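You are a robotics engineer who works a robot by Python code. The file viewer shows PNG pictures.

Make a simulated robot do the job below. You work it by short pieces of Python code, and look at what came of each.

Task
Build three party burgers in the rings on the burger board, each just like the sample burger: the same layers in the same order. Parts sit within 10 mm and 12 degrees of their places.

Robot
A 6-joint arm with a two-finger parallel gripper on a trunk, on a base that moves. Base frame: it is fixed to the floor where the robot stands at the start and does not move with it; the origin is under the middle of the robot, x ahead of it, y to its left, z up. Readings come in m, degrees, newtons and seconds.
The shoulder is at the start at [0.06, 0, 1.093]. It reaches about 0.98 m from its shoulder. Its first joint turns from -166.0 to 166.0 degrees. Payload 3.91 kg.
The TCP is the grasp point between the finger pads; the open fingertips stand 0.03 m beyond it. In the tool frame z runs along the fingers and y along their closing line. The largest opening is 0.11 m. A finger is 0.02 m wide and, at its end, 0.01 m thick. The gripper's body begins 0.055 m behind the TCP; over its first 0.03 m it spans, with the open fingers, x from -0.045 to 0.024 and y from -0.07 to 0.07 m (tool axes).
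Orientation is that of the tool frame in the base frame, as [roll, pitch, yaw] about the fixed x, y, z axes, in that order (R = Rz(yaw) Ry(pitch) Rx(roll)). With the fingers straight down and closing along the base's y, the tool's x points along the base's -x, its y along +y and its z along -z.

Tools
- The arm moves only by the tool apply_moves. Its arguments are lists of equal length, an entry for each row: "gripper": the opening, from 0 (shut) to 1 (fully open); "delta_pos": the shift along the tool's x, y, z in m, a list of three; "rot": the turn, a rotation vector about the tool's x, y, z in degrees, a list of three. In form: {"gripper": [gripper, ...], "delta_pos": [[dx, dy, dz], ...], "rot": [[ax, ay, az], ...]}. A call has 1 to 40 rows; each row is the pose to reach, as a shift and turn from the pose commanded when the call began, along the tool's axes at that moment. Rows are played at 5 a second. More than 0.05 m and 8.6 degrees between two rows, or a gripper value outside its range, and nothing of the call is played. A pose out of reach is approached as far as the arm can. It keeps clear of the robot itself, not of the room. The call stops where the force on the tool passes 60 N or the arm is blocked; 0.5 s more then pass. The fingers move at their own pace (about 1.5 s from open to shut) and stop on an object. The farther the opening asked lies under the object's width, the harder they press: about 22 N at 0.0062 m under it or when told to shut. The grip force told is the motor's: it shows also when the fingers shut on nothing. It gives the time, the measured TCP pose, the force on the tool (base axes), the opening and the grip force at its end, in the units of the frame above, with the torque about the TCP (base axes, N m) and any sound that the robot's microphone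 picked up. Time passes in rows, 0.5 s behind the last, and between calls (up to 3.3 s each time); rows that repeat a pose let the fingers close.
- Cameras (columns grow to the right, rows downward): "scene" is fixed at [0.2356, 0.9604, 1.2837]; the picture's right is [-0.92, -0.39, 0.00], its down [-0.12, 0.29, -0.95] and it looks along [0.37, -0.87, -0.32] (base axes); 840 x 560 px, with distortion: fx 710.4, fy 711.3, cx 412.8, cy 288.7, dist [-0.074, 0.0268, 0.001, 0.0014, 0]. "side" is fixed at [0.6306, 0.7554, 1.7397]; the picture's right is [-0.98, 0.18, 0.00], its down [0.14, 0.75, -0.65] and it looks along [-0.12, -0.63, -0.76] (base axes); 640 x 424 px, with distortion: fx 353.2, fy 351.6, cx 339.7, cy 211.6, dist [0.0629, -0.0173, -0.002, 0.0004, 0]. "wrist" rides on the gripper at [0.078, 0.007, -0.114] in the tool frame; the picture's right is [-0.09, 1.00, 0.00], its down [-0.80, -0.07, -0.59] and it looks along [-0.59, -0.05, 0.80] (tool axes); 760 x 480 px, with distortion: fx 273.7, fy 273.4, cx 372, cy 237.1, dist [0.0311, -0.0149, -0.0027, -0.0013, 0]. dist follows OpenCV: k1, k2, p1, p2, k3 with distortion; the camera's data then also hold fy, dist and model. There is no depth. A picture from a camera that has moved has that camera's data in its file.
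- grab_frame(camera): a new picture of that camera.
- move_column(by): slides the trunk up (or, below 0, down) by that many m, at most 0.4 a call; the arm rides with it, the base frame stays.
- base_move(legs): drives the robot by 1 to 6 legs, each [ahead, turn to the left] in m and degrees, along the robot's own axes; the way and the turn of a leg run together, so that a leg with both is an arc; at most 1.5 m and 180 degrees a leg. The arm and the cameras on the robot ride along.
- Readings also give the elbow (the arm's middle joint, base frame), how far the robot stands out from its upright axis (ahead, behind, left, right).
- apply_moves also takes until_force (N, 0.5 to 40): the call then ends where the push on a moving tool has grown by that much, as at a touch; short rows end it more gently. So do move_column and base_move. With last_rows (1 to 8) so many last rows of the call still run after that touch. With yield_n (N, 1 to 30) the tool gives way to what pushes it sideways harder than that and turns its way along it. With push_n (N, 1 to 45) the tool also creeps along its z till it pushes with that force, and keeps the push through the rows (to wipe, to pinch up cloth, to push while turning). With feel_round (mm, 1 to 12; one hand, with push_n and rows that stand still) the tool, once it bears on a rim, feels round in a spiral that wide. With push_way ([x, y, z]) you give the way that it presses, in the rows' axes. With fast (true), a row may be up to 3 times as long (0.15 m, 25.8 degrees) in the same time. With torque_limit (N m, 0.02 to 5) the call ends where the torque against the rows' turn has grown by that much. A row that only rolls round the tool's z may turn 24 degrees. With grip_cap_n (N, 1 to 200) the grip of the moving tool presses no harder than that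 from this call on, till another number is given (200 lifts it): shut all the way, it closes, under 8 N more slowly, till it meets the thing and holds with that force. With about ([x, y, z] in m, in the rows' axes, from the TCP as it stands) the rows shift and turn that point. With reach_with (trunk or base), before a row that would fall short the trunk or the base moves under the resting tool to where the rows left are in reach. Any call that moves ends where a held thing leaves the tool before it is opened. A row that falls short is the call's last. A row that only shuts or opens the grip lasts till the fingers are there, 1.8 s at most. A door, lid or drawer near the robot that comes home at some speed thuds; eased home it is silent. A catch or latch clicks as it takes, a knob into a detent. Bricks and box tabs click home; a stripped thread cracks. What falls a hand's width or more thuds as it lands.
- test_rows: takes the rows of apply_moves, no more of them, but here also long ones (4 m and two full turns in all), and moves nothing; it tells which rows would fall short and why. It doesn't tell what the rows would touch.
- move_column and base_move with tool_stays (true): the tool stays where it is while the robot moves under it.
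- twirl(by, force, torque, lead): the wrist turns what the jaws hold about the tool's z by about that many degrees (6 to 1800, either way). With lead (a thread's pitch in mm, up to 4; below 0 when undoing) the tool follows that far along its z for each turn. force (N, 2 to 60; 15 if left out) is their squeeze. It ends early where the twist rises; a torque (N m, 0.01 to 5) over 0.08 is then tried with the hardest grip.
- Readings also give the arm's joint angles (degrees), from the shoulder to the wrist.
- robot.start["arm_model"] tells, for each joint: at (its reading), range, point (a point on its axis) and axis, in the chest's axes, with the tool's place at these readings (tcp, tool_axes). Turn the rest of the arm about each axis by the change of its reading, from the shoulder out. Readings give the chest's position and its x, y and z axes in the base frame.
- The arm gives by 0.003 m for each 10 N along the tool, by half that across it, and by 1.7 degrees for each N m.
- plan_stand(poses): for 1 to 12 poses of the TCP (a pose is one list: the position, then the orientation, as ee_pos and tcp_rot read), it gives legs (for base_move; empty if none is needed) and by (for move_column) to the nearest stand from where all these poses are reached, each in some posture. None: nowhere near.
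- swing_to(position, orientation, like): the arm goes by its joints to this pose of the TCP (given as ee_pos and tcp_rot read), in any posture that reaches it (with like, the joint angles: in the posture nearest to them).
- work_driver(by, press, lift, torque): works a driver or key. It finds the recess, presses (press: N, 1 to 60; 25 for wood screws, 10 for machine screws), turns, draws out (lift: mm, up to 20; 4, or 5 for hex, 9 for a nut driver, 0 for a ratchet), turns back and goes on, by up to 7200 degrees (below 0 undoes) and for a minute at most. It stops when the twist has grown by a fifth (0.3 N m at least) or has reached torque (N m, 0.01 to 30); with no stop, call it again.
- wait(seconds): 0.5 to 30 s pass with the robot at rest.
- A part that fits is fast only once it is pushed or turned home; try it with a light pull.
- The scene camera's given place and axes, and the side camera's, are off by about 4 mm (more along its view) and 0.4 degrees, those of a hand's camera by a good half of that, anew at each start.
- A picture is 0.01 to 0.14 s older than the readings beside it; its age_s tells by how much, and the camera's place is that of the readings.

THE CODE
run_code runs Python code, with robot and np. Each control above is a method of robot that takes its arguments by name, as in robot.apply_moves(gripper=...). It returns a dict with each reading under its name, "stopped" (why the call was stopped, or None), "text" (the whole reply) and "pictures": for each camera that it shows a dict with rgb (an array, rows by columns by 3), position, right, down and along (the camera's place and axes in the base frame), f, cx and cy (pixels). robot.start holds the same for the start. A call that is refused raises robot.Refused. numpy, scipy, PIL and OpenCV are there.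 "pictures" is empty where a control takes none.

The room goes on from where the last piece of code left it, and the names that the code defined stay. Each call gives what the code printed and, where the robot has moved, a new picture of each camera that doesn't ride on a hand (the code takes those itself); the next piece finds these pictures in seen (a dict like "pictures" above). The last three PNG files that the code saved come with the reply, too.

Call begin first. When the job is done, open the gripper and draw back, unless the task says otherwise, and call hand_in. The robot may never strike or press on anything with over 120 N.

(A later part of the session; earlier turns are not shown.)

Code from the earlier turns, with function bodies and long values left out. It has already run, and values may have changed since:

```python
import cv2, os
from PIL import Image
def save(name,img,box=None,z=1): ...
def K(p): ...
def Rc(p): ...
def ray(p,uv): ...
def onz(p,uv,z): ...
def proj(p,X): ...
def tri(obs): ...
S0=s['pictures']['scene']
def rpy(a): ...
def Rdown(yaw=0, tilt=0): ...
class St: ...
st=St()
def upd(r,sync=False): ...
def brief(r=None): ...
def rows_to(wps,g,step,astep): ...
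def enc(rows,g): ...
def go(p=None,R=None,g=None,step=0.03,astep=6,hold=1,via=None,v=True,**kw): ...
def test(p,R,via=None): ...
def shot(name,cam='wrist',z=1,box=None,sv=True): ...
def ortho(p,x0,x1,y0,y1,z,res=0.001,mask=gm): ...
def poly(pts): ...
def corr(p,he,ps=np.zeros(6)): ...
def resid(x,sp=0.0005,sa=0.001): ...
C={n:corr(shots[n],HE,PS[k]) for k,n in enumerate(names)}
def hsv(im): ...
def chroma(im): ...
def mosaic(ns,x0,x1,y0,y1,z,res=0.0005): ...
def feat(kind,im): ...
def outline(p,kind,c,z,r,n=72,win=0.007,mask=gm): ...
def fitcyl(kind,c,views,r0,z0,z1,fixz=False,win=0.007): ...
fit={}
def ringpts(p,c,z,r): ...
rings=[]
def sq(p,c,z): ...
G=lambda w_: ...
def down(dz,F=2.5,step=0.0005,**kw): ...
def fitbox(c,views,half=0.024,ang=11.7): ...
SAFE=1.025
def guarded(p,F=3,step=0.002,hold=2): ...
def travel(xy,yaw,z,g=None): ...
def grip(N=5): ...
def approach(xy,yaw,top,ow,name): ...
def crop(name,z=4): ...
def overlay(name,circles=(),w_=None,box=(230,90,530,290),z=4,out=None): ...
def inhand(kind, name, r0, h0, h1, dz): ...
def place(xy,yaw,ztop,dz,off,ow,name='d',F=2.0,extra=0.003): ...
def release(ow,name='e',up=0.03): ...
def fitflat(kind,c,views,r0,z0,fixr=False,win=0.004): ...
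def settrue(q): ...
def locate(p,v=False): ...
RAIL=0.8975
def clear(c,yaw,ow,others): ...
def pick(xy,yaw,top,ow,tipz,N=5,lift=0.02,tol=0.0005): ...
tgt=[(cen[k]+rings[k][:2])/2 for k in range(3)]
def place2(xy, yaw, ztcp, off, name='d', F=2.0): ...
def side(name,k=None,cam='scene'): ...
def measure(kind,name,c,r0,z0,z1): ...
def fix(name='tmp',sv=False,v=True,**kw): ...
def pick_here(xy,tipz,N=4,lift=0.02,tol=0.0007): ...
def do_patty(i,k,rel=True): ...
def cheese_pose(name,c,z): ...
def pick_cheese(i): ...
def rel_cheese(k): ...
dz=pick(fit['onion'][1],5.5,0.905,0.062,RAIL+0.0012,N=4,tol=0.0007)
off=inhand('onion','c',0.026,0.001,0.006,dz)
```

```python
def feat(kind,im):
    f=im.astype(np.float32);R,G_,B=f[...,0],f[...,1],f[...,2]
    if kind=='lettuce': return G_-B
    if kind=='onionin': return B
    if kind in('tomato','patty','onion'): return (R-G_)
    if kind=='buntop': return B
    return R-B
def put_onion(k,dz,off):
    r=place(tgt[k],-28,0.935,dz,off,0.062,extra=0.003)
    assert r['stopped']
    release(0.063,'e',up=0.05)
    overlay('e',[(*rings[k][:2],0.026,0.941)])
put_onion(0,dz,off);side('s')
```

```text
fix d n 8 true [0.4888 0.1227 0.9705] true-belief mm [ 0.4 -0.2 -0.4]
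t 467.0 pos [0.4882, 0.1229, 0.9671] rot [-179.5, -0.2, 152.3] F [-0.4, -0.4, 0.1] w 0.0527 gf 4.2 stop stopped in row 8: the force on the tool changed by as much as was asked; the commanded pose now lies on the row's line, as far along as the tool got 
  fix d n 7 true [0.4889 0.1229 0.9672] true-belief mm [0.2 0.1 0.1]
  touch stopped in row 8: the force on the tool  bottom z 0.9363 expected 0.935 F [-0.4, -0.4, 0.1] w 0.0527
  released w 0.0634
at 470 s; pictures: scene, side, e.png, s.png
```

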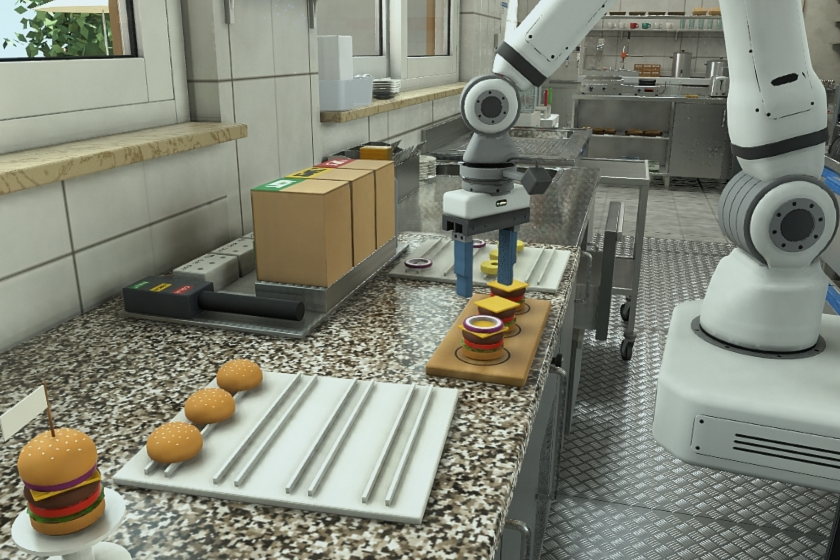

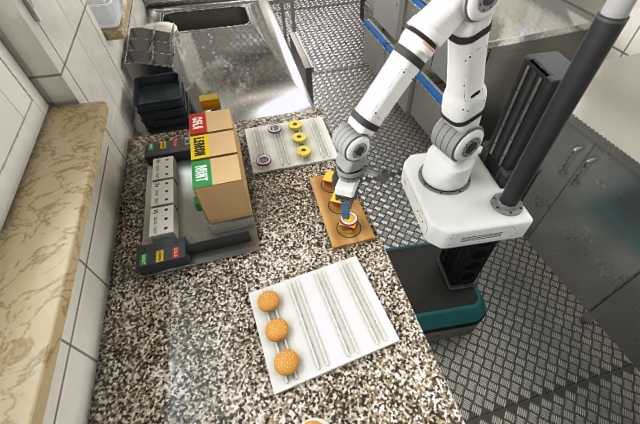

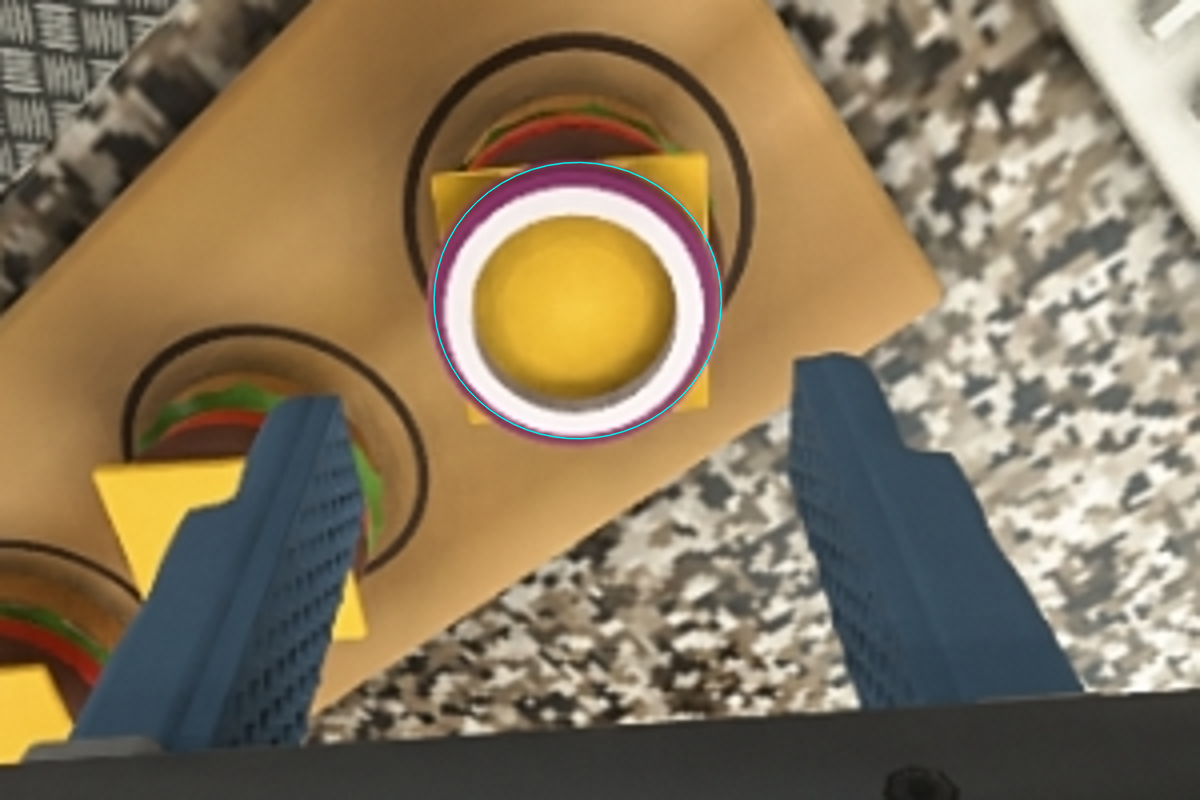

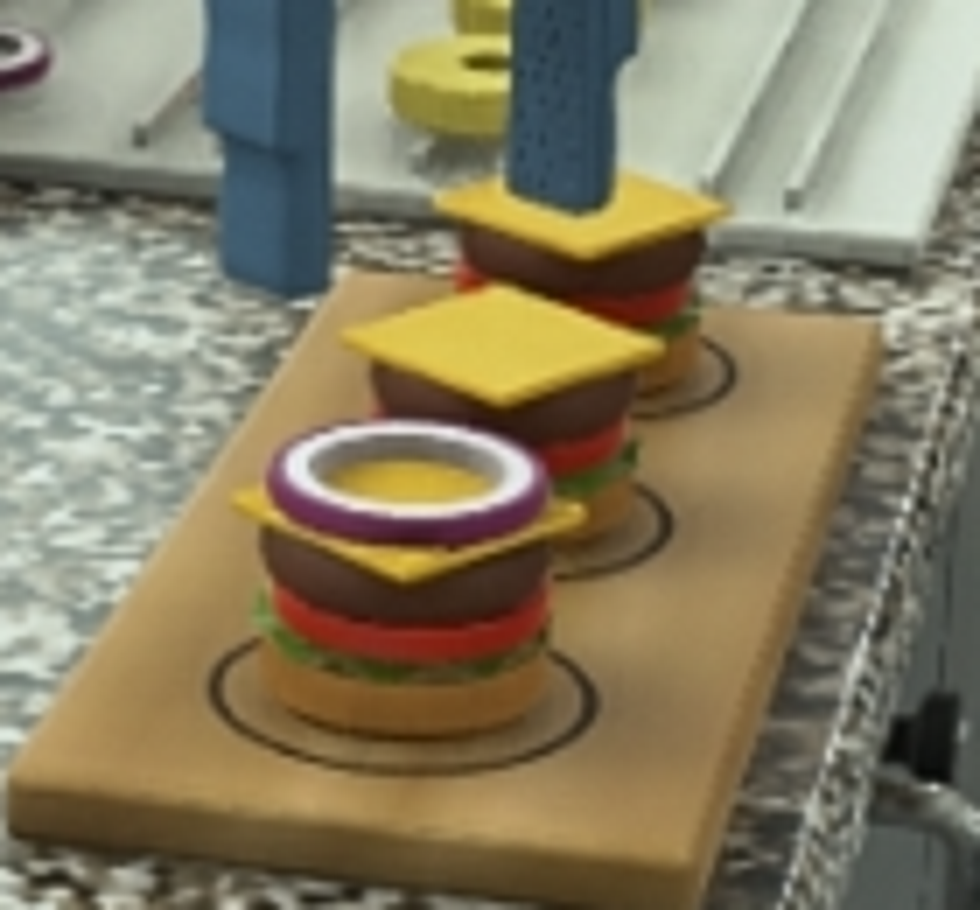

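```python
def put_onion(k,dz,off):
    r=place(tgt[k],-28,0.936,dz,off,0.062,extra=0.003)
    assert r['stopped']
    release(0.063,'e',up=0.05)
    overlay('e',[(*rings[k][:2],0.026,0.9425)],out='e%d'%k)
dz=pick(fit['onion'][2],5.5,0.905,0.063,RAIL+0.0014,N=4,tol=0.0007)
off=inhand('onion','c',0.026,0.001,0.006,dz)
assert 0.049<st.r['gripper_width']<0.056 and np.linalg.norm(off)<0.004
put_onion(1,dz,off)
c=np.array([0.7255,-0.2247,0.026])
travel(c[:2]-[0.04,0.004],5.5,0.96,g=G(0.063));fix('a')
r=go([c[0],c[1],0.95],step=0.004,hold=2,until_force=3);assert not r['stopped'];fix('a')
dz=pick_here(c,RAIL+0.0014)
off=inhand('onion','c',0.026,0.001,0.006,dz)
assert 0.049<st.r['gripper_width']<0.056 and np.linalg.norm(off)<0.004
go(st.p+[-0.04,-0.004,0.03],step=0.01,hold=0,v=False)
put_onion(2,dz,off);side('s')
```

```text
fix a n 11 true [ 0.6754 -0.4     0.9451] true-belief mm [ 0.3 -0.2  0.1]
  fix a n 9 true [ 0.6756 -0.3984  0.9388] true-belief mm [ 0.5  1.4 -0.2]
  fix b n 2 true [ 0.6755 -0.4003  0.9291] true-belief mm [ 0.4 -0.5  0.2]
  grip w 0.0535 gf 4.5 F [0.6, 1.7, 0.0]
  lifted w 0.0535 None
  inhand mm [-0.8 -0.2] r 0.0259 res 0.09 72
  fix d n 108 true [0.4969 0.0285 0.9718] true-belief mm [-1.1  0.1 -0.8]
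t 492.6 pos [0.4977, 0.0289, 0.9668] rot [-179.7, -0.4, 152.1] F [0.9, -0.3, 0.8] w 0.0535 gf 3.9 stop stopped in row 10: the force on the tool changed by as much as was asked; the commanded pose now lies on the row's line, as far along as the tool got 
  fix d n 111 true [0.4976 0.0287 0.967 ] true-belief mm [-0.2  0.2  0.2]
  touch stopped in row 10: the force on the tool bottom z 0.9354 expected 0.936 F [0.9, -0.3, 0.8] w 0.0535
  released w 0.0636
  fix a n 143 true [ 0.6848 -0.2291  0.9604] true-belief mm [-0.7 -0.4  0.4]
t 502.9 pos [0.726, -0.2239, 0.9495] rot [-179.9, 0.0, -174.4] F [-0.3, -0.4, 0.0] w 0.0636 gf 0.1 stop None 
  fix a n 100 true [ 0.7251 -0.2247  0.9503] true-belief mm [-0.4 -0.   0.3]
  fix a n 93 true [ 0.726  -0.2246  0.9397] true-belief mm [ 0.5  0.1 -0.3]
  fix b n 78 true [ 0.7256 -0.225   0.9287] true-belief mm [ 0.1 -0.3 -0.2]
  grip w 0.0525 gf 3.9 F [-0.5, 0.6, 0.5]
  lifted w 0.0525 None
  inhand mm [ 0.1 -0.2] r 0.026 res 0.11 72
  fix d n 135 true [ 0.5086 -0.0655  0.9712] true-belief mm [ 0.  -0.2 -1. ]
t 518.9 pos [0.5093, -0.0655, 0.9674] rot [-179.5, -0.3, 151.9] F [0.6, 0.4, 0.1] w 0.0525 gf 4.0 stop stopped in row 10: the force on the tool changed by as much as was asked; the commanded pose now lies on the row's line, as far along as the tool got 
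  fix d n 128 true [ 0.5084 -0.0657  0.9666] true-belief mm [-0.2 -0.3 -0.8]
  touch stopped in row 10: the force on the tool bottom z 0.9354 expected 0.936 F [0.6, 0.4, 0.1] w 0.0525
  released w 0.0632
at 522 s; pictures: scene, side, e1.png, e2.png, s.png
```

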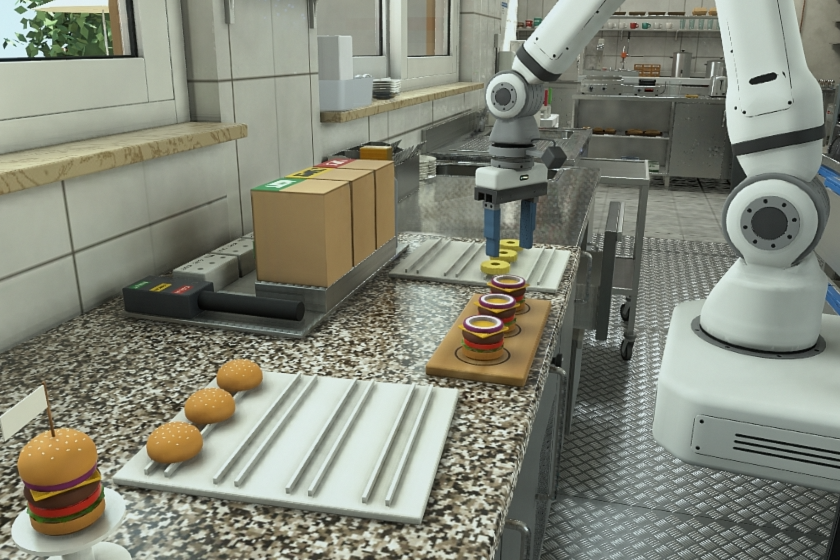

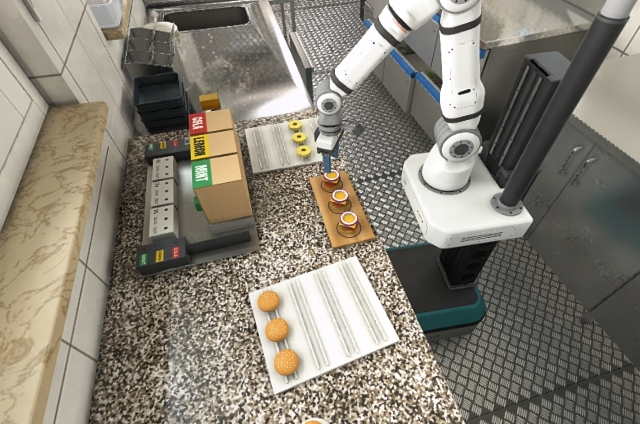

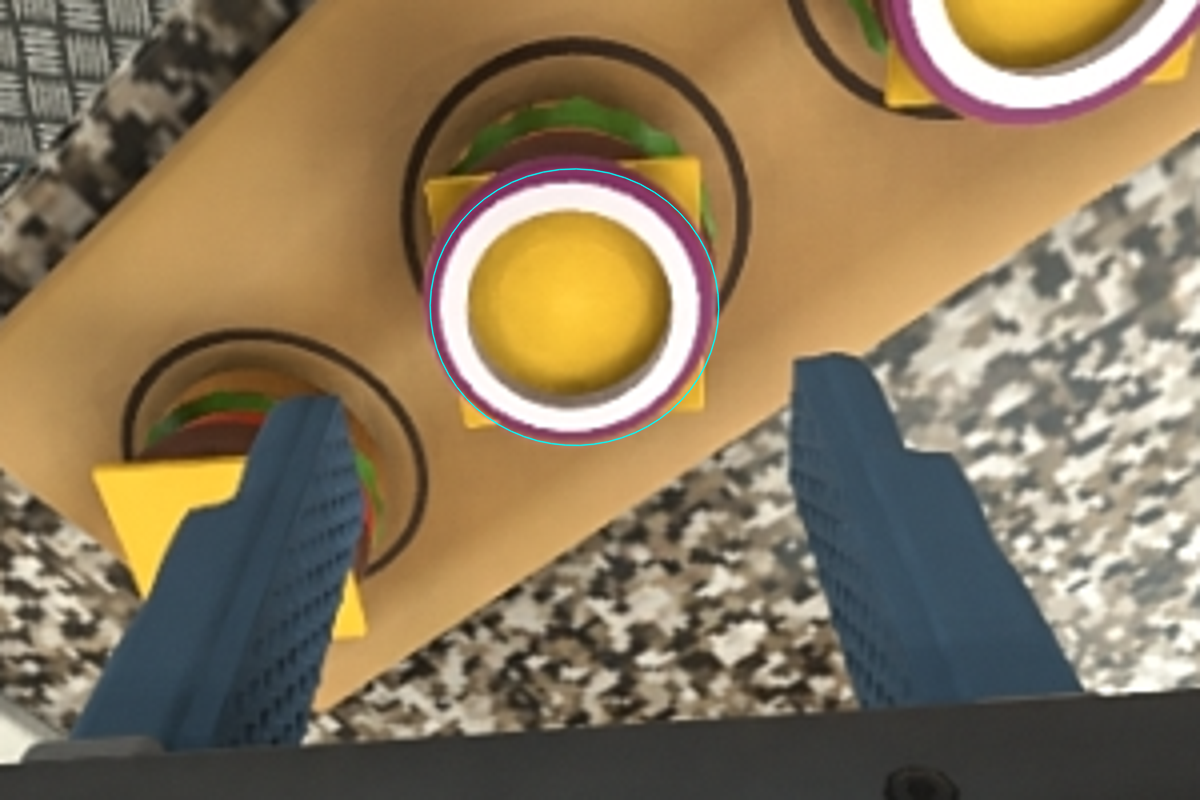

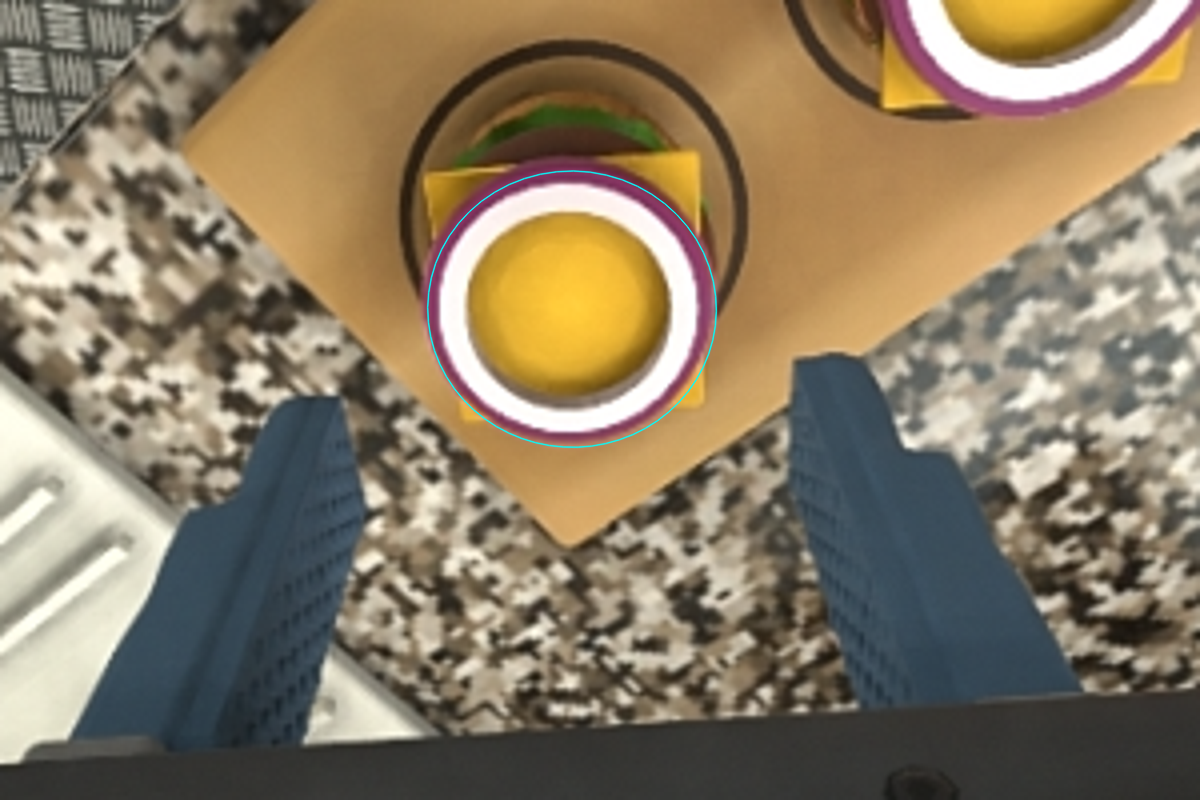

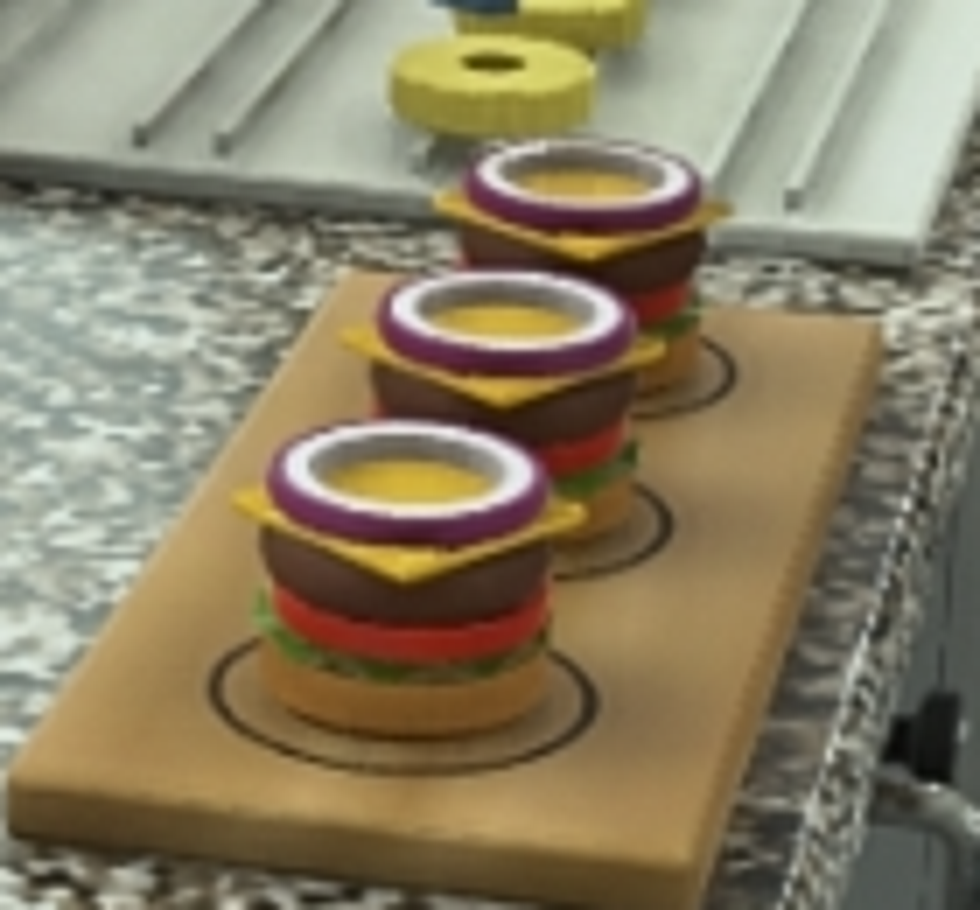

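```python
for c in fit['top']: test([c[0],c[1],SAFE],Rdown(11.7))
dz=pick(fit['top'][0],11.7,0.924,0.066,RAIL+0.0015,N=5,tol=0.001);crop('b');crop('c')
off=inhand('top','c',0.0274,0.001,0.011,dz)
p=robot.grab_frame(camera='scene')['pictures']['scene'];save('s.png',p['rgb'],(170,300,300,430),7)
```

```text
every row is in reach
every row is in reach
every row is in reach
  fix a n 121 true [0.737  0.3214 0.9624] true-belief mm [-0.8 -1.  -1.6]
  fix a n 114 true [0.7378 0.3227 0.9583] true-belief mm [-0.1  0.3  0.3]
  fix b n 70 true [0.7384 0.3225 0.9296] true-belief mm [0.5 0.2 0.6]
  grip w 0.055 gf 5.8 F [-0.5, 0.5, 0.0]
  lifted w 0.055 None
  inhand mm [ 0.5 -0.4] r 0.0277 res 0.16 72
at 536 s; pictures: scene, side, b.png, c.png, s.png
```

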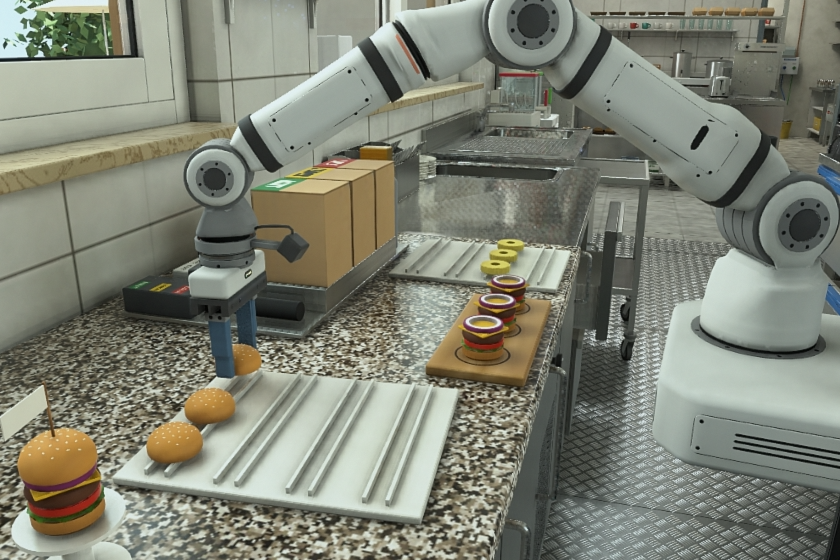

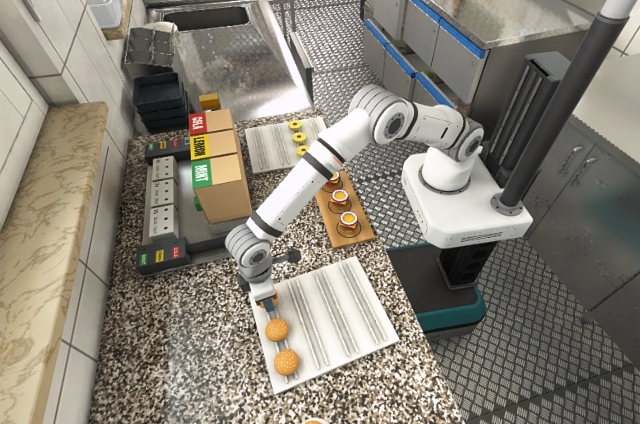

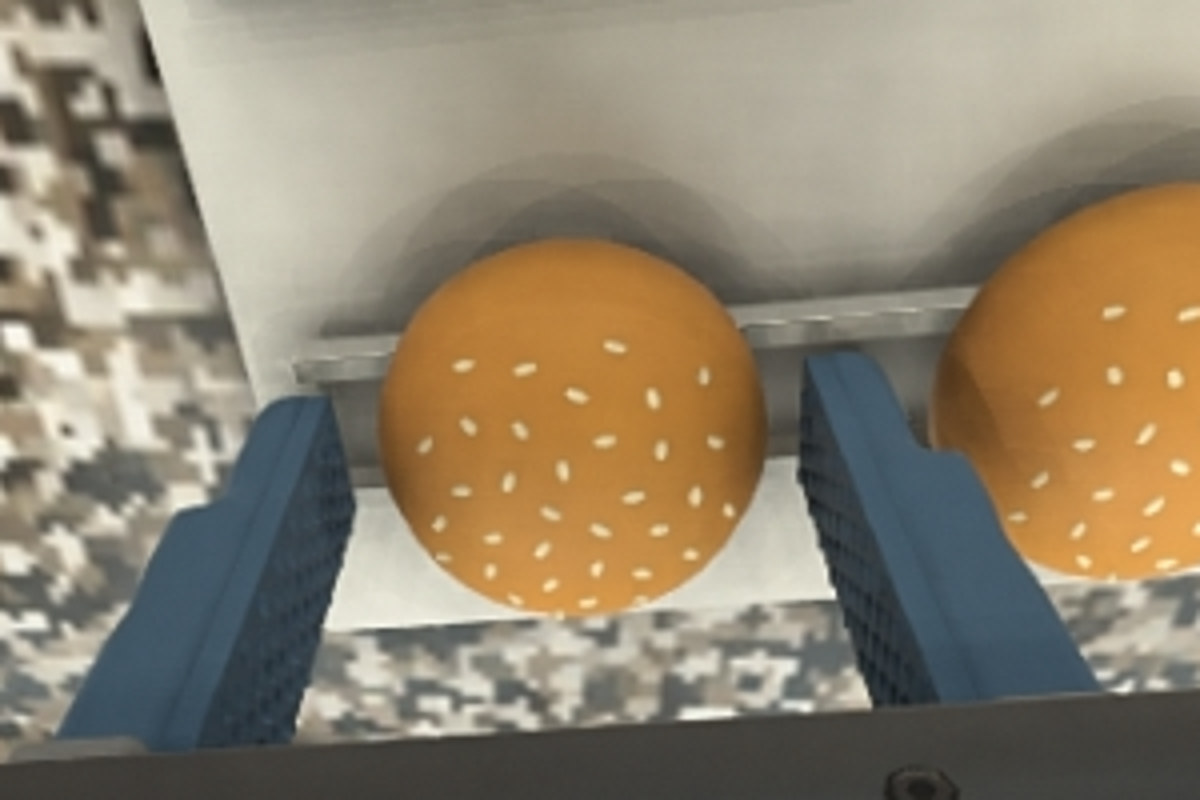

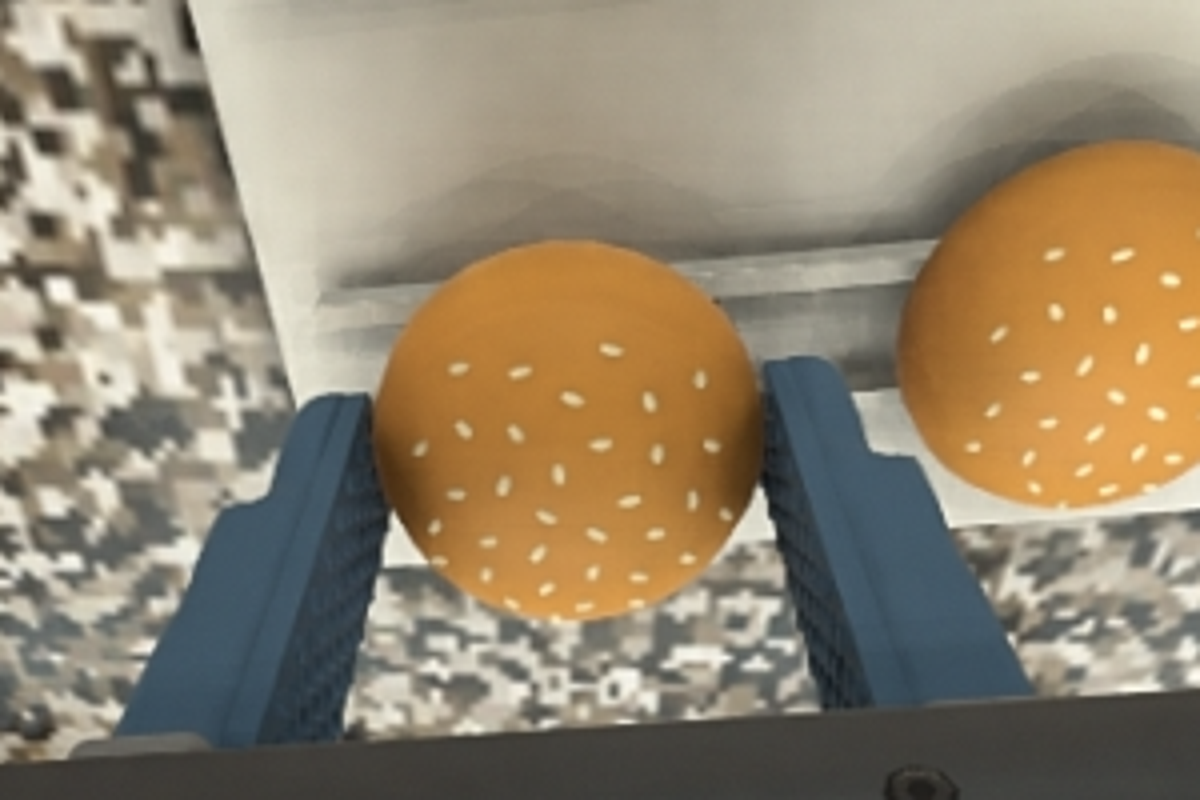

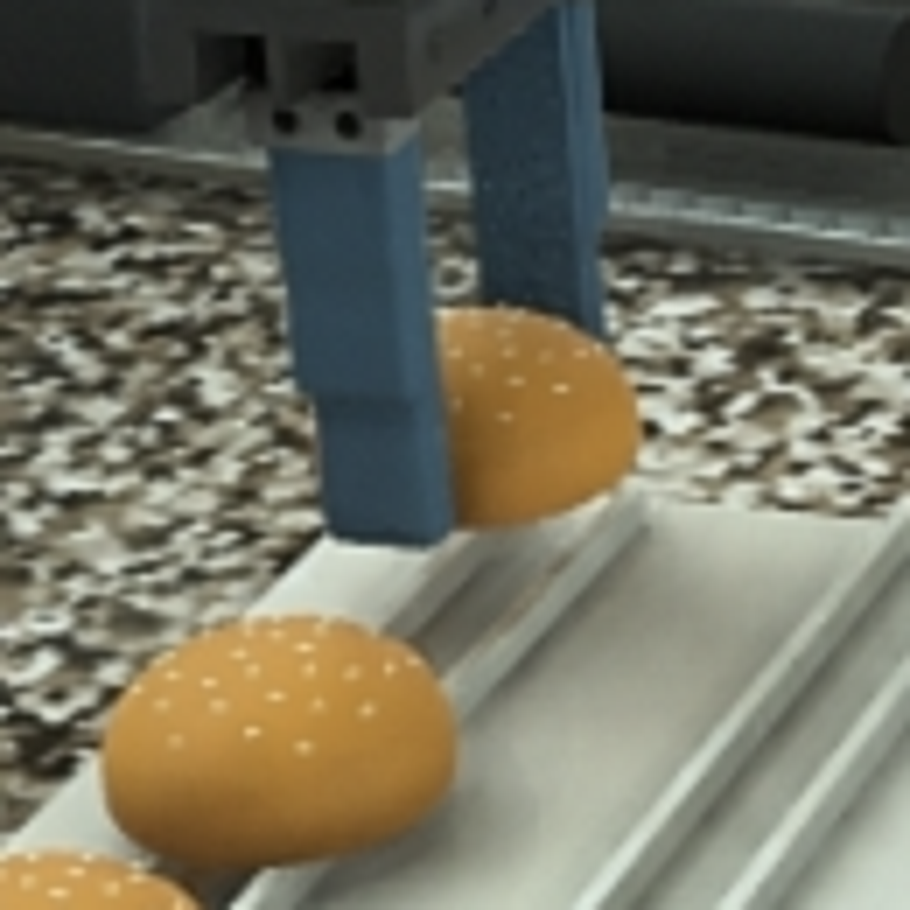

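```python
SAFE=1.035
def put_top(k,dz,off):
    r=place(tgt[k],8,0.942,dz,off,0.066,extra=0.003)
    assert r['stopped']
    go(g=G(0.068),hold=3,v=False)
    go(st.p+[0,0,0.025],step=0.005,hold=0,v=False)
    go([st.p[0],st.p[1],SAFE],step=0.01,hold=2,v=False);fix('e',v=False)
    overlay('e',[(*rings[k][:2],0.0274,0.946)],out='e%d'%k)
put_top(2,dz,off);side('s')
```

```text
fix d n 48 true [ 0.5094 -0.0655  0.9793] true-belief mm [ 0.6 -0.6  0.2]
t 545.5 pos [0.5089, -0.0639, 0.9726] rot [180.0, -0.3, -171.7] F [0.1, -0.1, 0.4] w 0.055 gf 6.0 stop stopped in row 11: the force on the tool changed by as much as was asked; the commanded pose now lies on the row's line, as far along as the tool got 
  fix d n 47 true [ 0.5087 -0.0647  0.9728] true-belief mm [-0.3  0.3  0.2]
  touch stopped in row 11: the force on the tool bottom z 0.9407 expected 0.942 F [0.1, -0.1, 0.4] w 0.055
at 549 s; pictures: scene, side, e2.png, s.png
```

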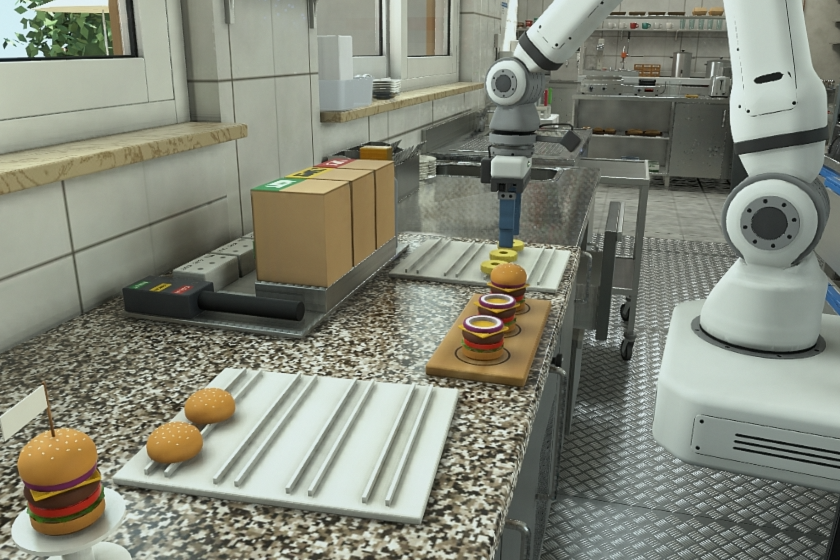

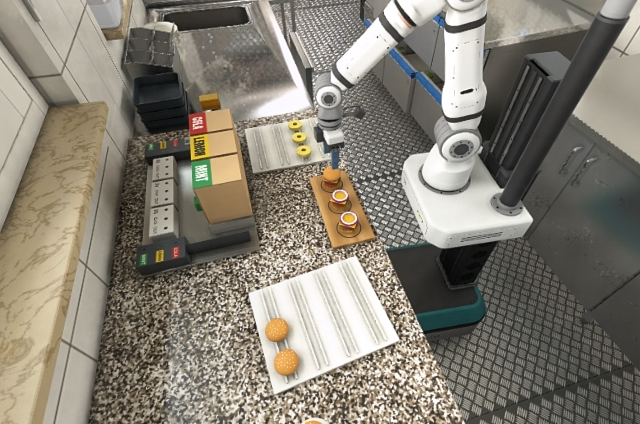

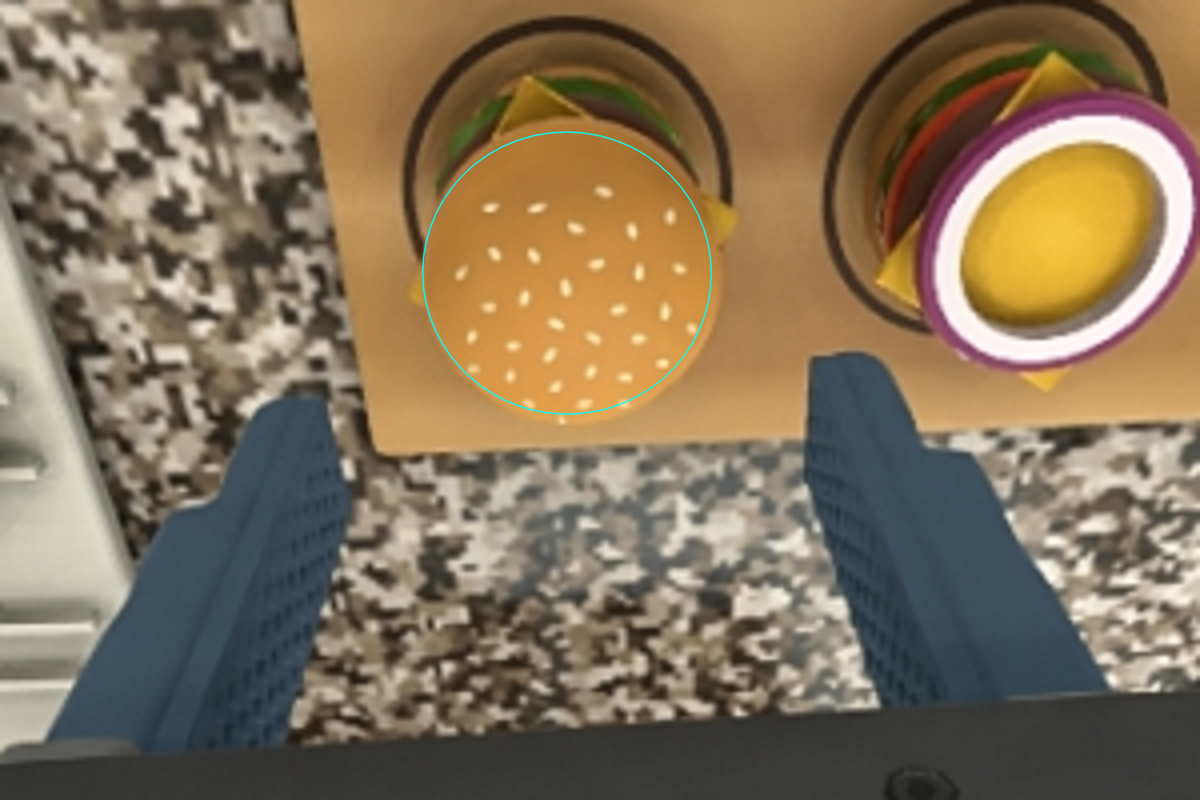

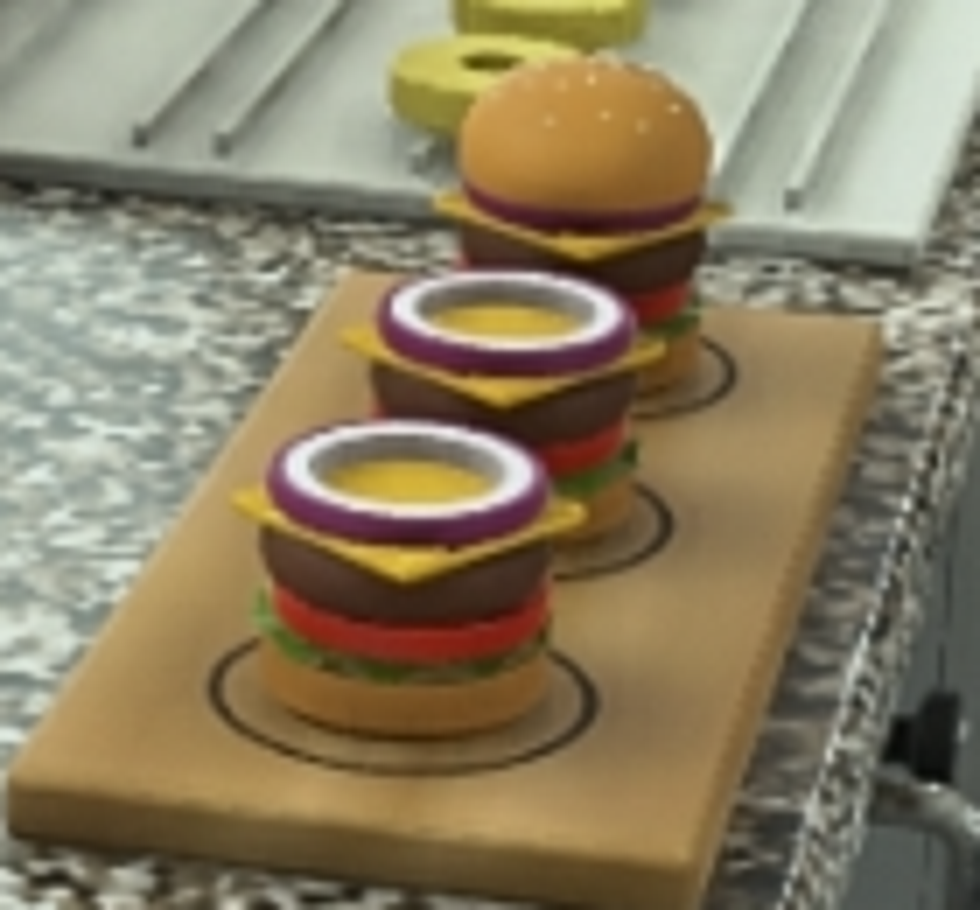

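```python
test([*fit['top'][2][:2],SAFE],Rdown(11.7))
for i,k in((1,1),(2,0)):
    dz=pick(fit['top'][i],11.7,0.924,0.066,RAIL+0.0015,N=5,tol=0.001)
    off=inhand('top','c',0.0274,0.001,0.011,dz)
    assert 0.051<st.r['gripper_width']<0.057 and np.linalg.norm(off)<0.004
    put_top(k,dz,off)
side('s')
```

```text
every row is in reach
  fix a n 108 true [0.719  0.4021 0.9631] true-belief mm [-2.2  1.3 -0.9]
  fix a n 103 true [0.7214 0.4005 0.9578] true-belief mm [ 0.2 -0.3 -0.2]
  fix b n 69 true [0.7223 0.4007 0.9287] true-belief mm [ 1.  -0.1 -0.3]
  grip w 0.0547 gf 5.2 F [0.7, -0.1, -0.3]
  lifted w 0.0547 None
  inhand mm [ 0.6 -0.4] r 0.0276 res 0.15 72
  fix d n 60 true [0.4991 0.0281 0.9781] true-belief mm [-0.1 -0.2 -0.2]
t 572.3 pos [0.5002, 0.0288, 0.9731] rot [-179.9, -0.4, -171.7] F [0.4, -0.6, 1.5] w 0.0547 gf 5.3 stop stopped in row 11: the force on the tool changed by as much as was asked; the commanded pose now lies on the row's line, as far along as the tool got 
  fix d n 58 true [0.5    0.0282 0.9728] true-belief mm [ 0.8 -0.  -0.3]
  touch stopped in row 11: the force on the tool bottom z 0.9415 expected 0.942 F [0.4, -0.6, 1.5] w 0.0547
  fix a n 78 true [0.704  0.4787 0.9617] true-belief mm [-1.  -0.5 -2.3]
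  fix a n 80 true [0.7056 0.4794 0.958 ] true-belief mm [0.6 0.2 0. ]
  fix b n 43 true [0.7048 0.479  0.9288] true-belief mm [-0.2 -0.2 -0.2]
  grip w 0.0547 gf 5.3 F [-0.5, 0.0, 1.3]
  lifted w 0.0547 None
  inhand mm [-0.1 -0.3] r 0.0274 res 0.16 72
  fix d n 64 true [0.4886 0.1222 0.9791] true-belief mm [-0.  -0.5  0.8]
t 598.6 pos [0.4884, 0.1249, 0.973] rot [-179.7, -0.1, -171.7] F [0.2, -0.3, 1.2] w 0.0547 gf 6.2 stop stopped in row 10: the force on the tool changed by as much as was asked; the commanded pose now lies on the row's line, as far along as the tool got 
  fix d n 58 true [0.489  0.1236 0.9736] true-belief mm [0.3 1.  0.6]
  touch stopped in row 10: the force on the tool bottom z 0.9423 expected 0.942 F [0.2, -0.3, 1.2] w 0.0547
at 602 s; pictures: scene, side, e1.png, e0.png, s.png
```

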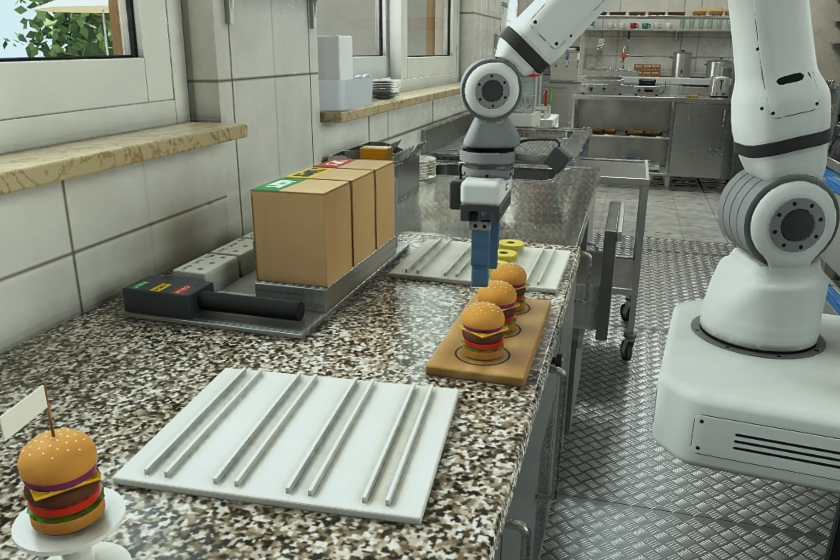

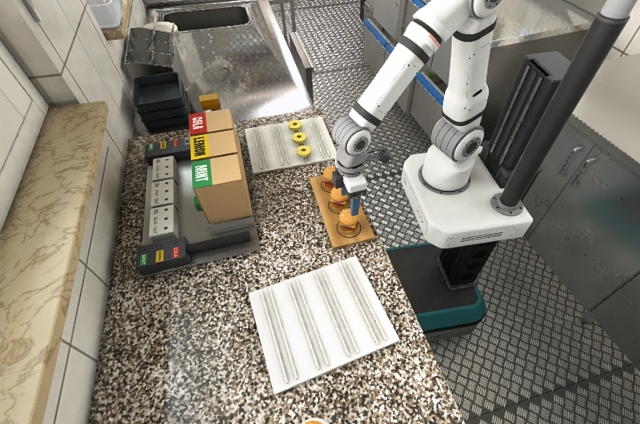

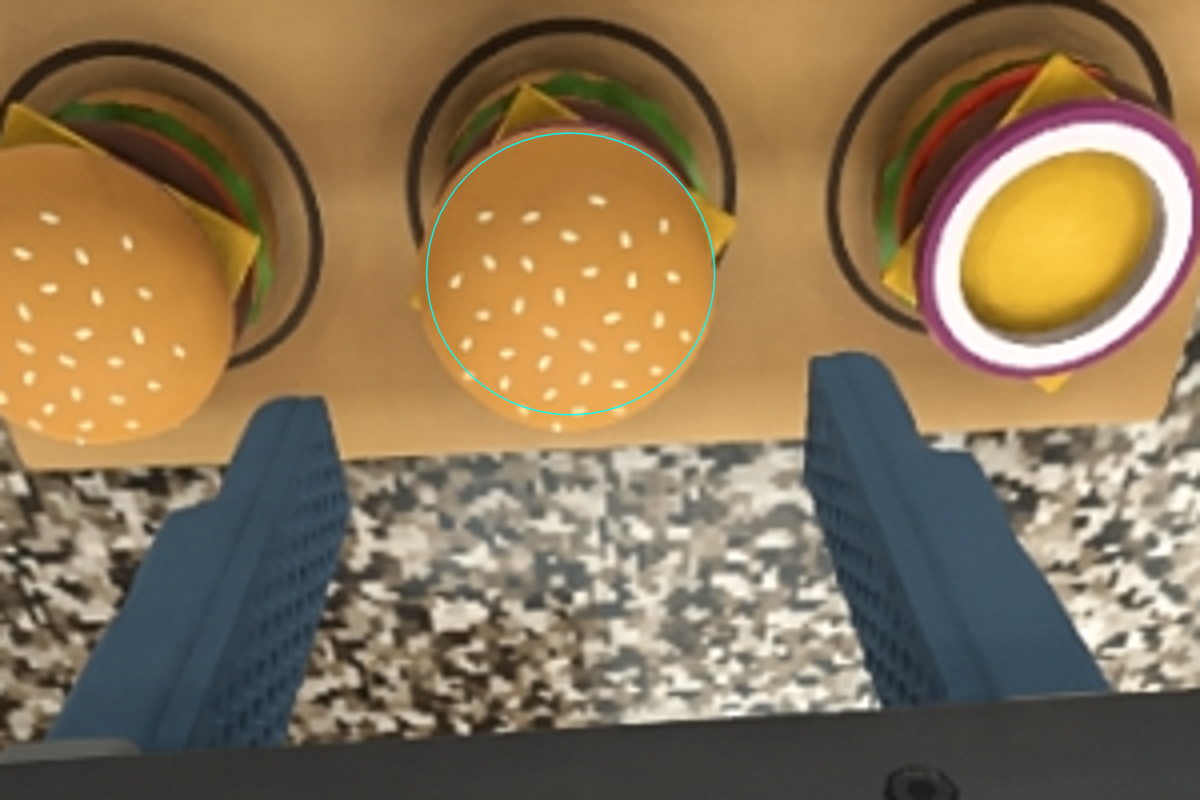

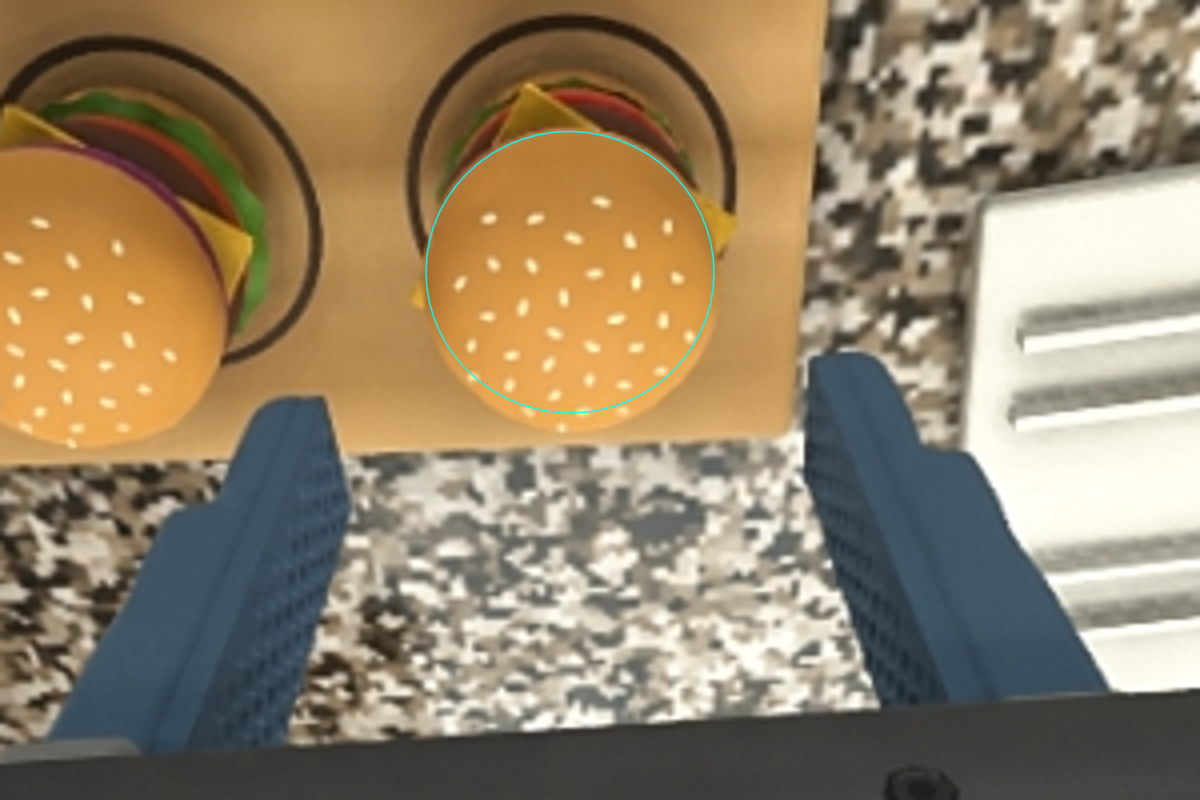

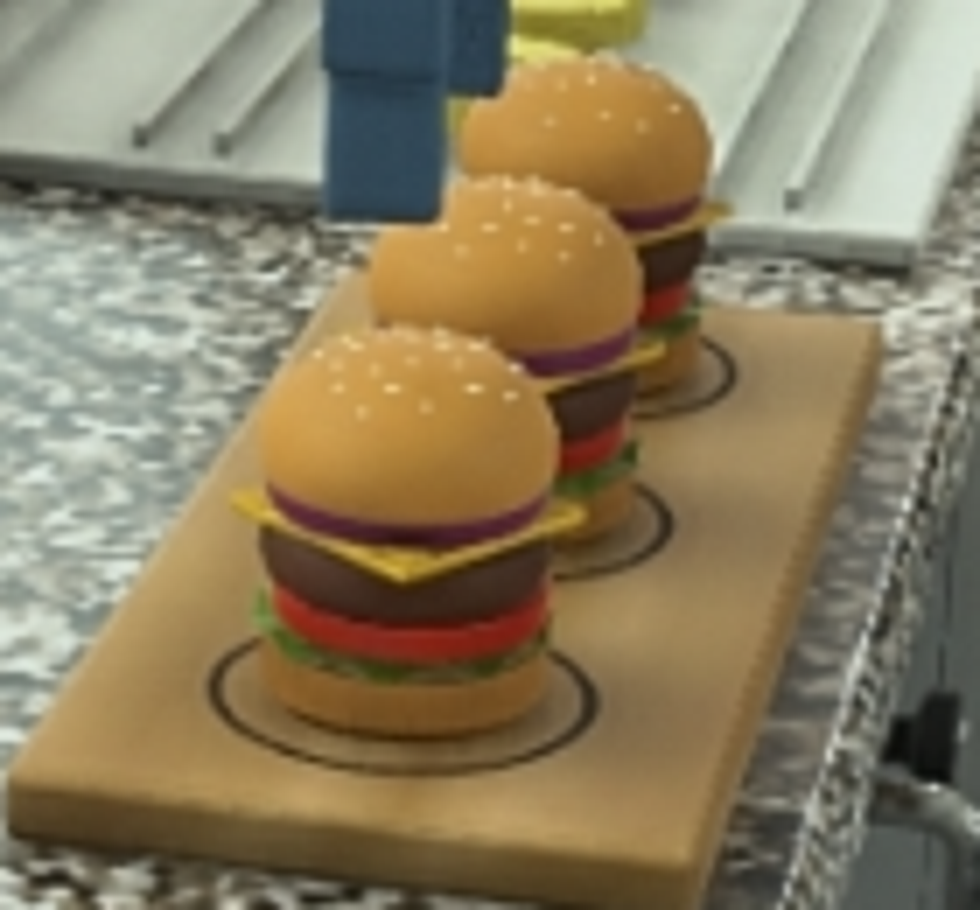

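```python
go([0.489,0.12,1.10],g=1.0,hold=2)
test([0.43,0.022,1.09],Rdown(6,12))
go([0.43,0.022,1.09],Rdown(6,12),hold=3)
r=robot.wait(seconds=3);upd(r)
q=fix('f')
box=(230,110,530,270)
im=np.array(Image.fromarray(q['rgb']).crop(box).resize((1500,800),Image.BICUBIC))
for k in range(3):
    a=np.linspace(0,2*np.pi,60);P=np.c_[rings[k][0]+0.0359*np.cos(a),rings[k][1]+0.0359*np.sin(a),np.full(60,0.896)]
    uv=(proj(q,P)+0.5-box[:2])*5-0.5
    for u in uv[::3]: cv2.circle(im,tuple(int(t) for t in u),2,(0,255,255),-1)
    uv=(proj(q,[[*rings[k][:2],0.967]])+0.5-box[:2])*5-0.5;cv2.drawMarker(im,tuple(int(t) for t in uv[0]),(255,0,255),0,14,1)
save('a.png',im[::-1,::-1])
go([0.43,-0.15,1.22],Rdown(0),via=[([0.44,0.02,1.2],Rdown(0))],hold=2)
r=robot.wait(seconds=2);upd(r);brief()
side('s')
p=robot.grab_frame(camera='scene')['pictures']['scene']
save('t.png',np.hstack([S0['rgb'][360:560,0:160],p['rgb'][360:560,0:160]]),None,4)
```

```text
t 603.5 pos [0.4901, 0.1206, 1.1] rot [-179.7, -0.1, -171.7] F [0.0, -0.1, -0.1] w 0.11 gf 0.1 stop None 
every row is in reach
t 605.0 pos [0.4307, 0.0222, 1.0897] rot [179.9, 11.7, -173.7] F [-0.6, 0.1, 0.4] w 0.11 gf 0.1 stop None 
  fix f n 18 true [0.4305 0.022  1.0897] true-belief mm [ 0.5 -0.  -0.3]
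t 610.7 pos [0.4315, -0.1483, 1.2236] rot [-179.6, -0.4, -179.8] F [0.6, -0.2, -0.2] w 0.11 gf 0.1 stop None 
t 612.7 pos [0.4314, -0.148, 1.2236] rot [-179.6, -0.4, -179.8] F [-0.1, -0.3, 0.3] w 0.11 gf 0.0 stop None
at 613 s; pictures: scene, side, a.png, s.png, t.png
```

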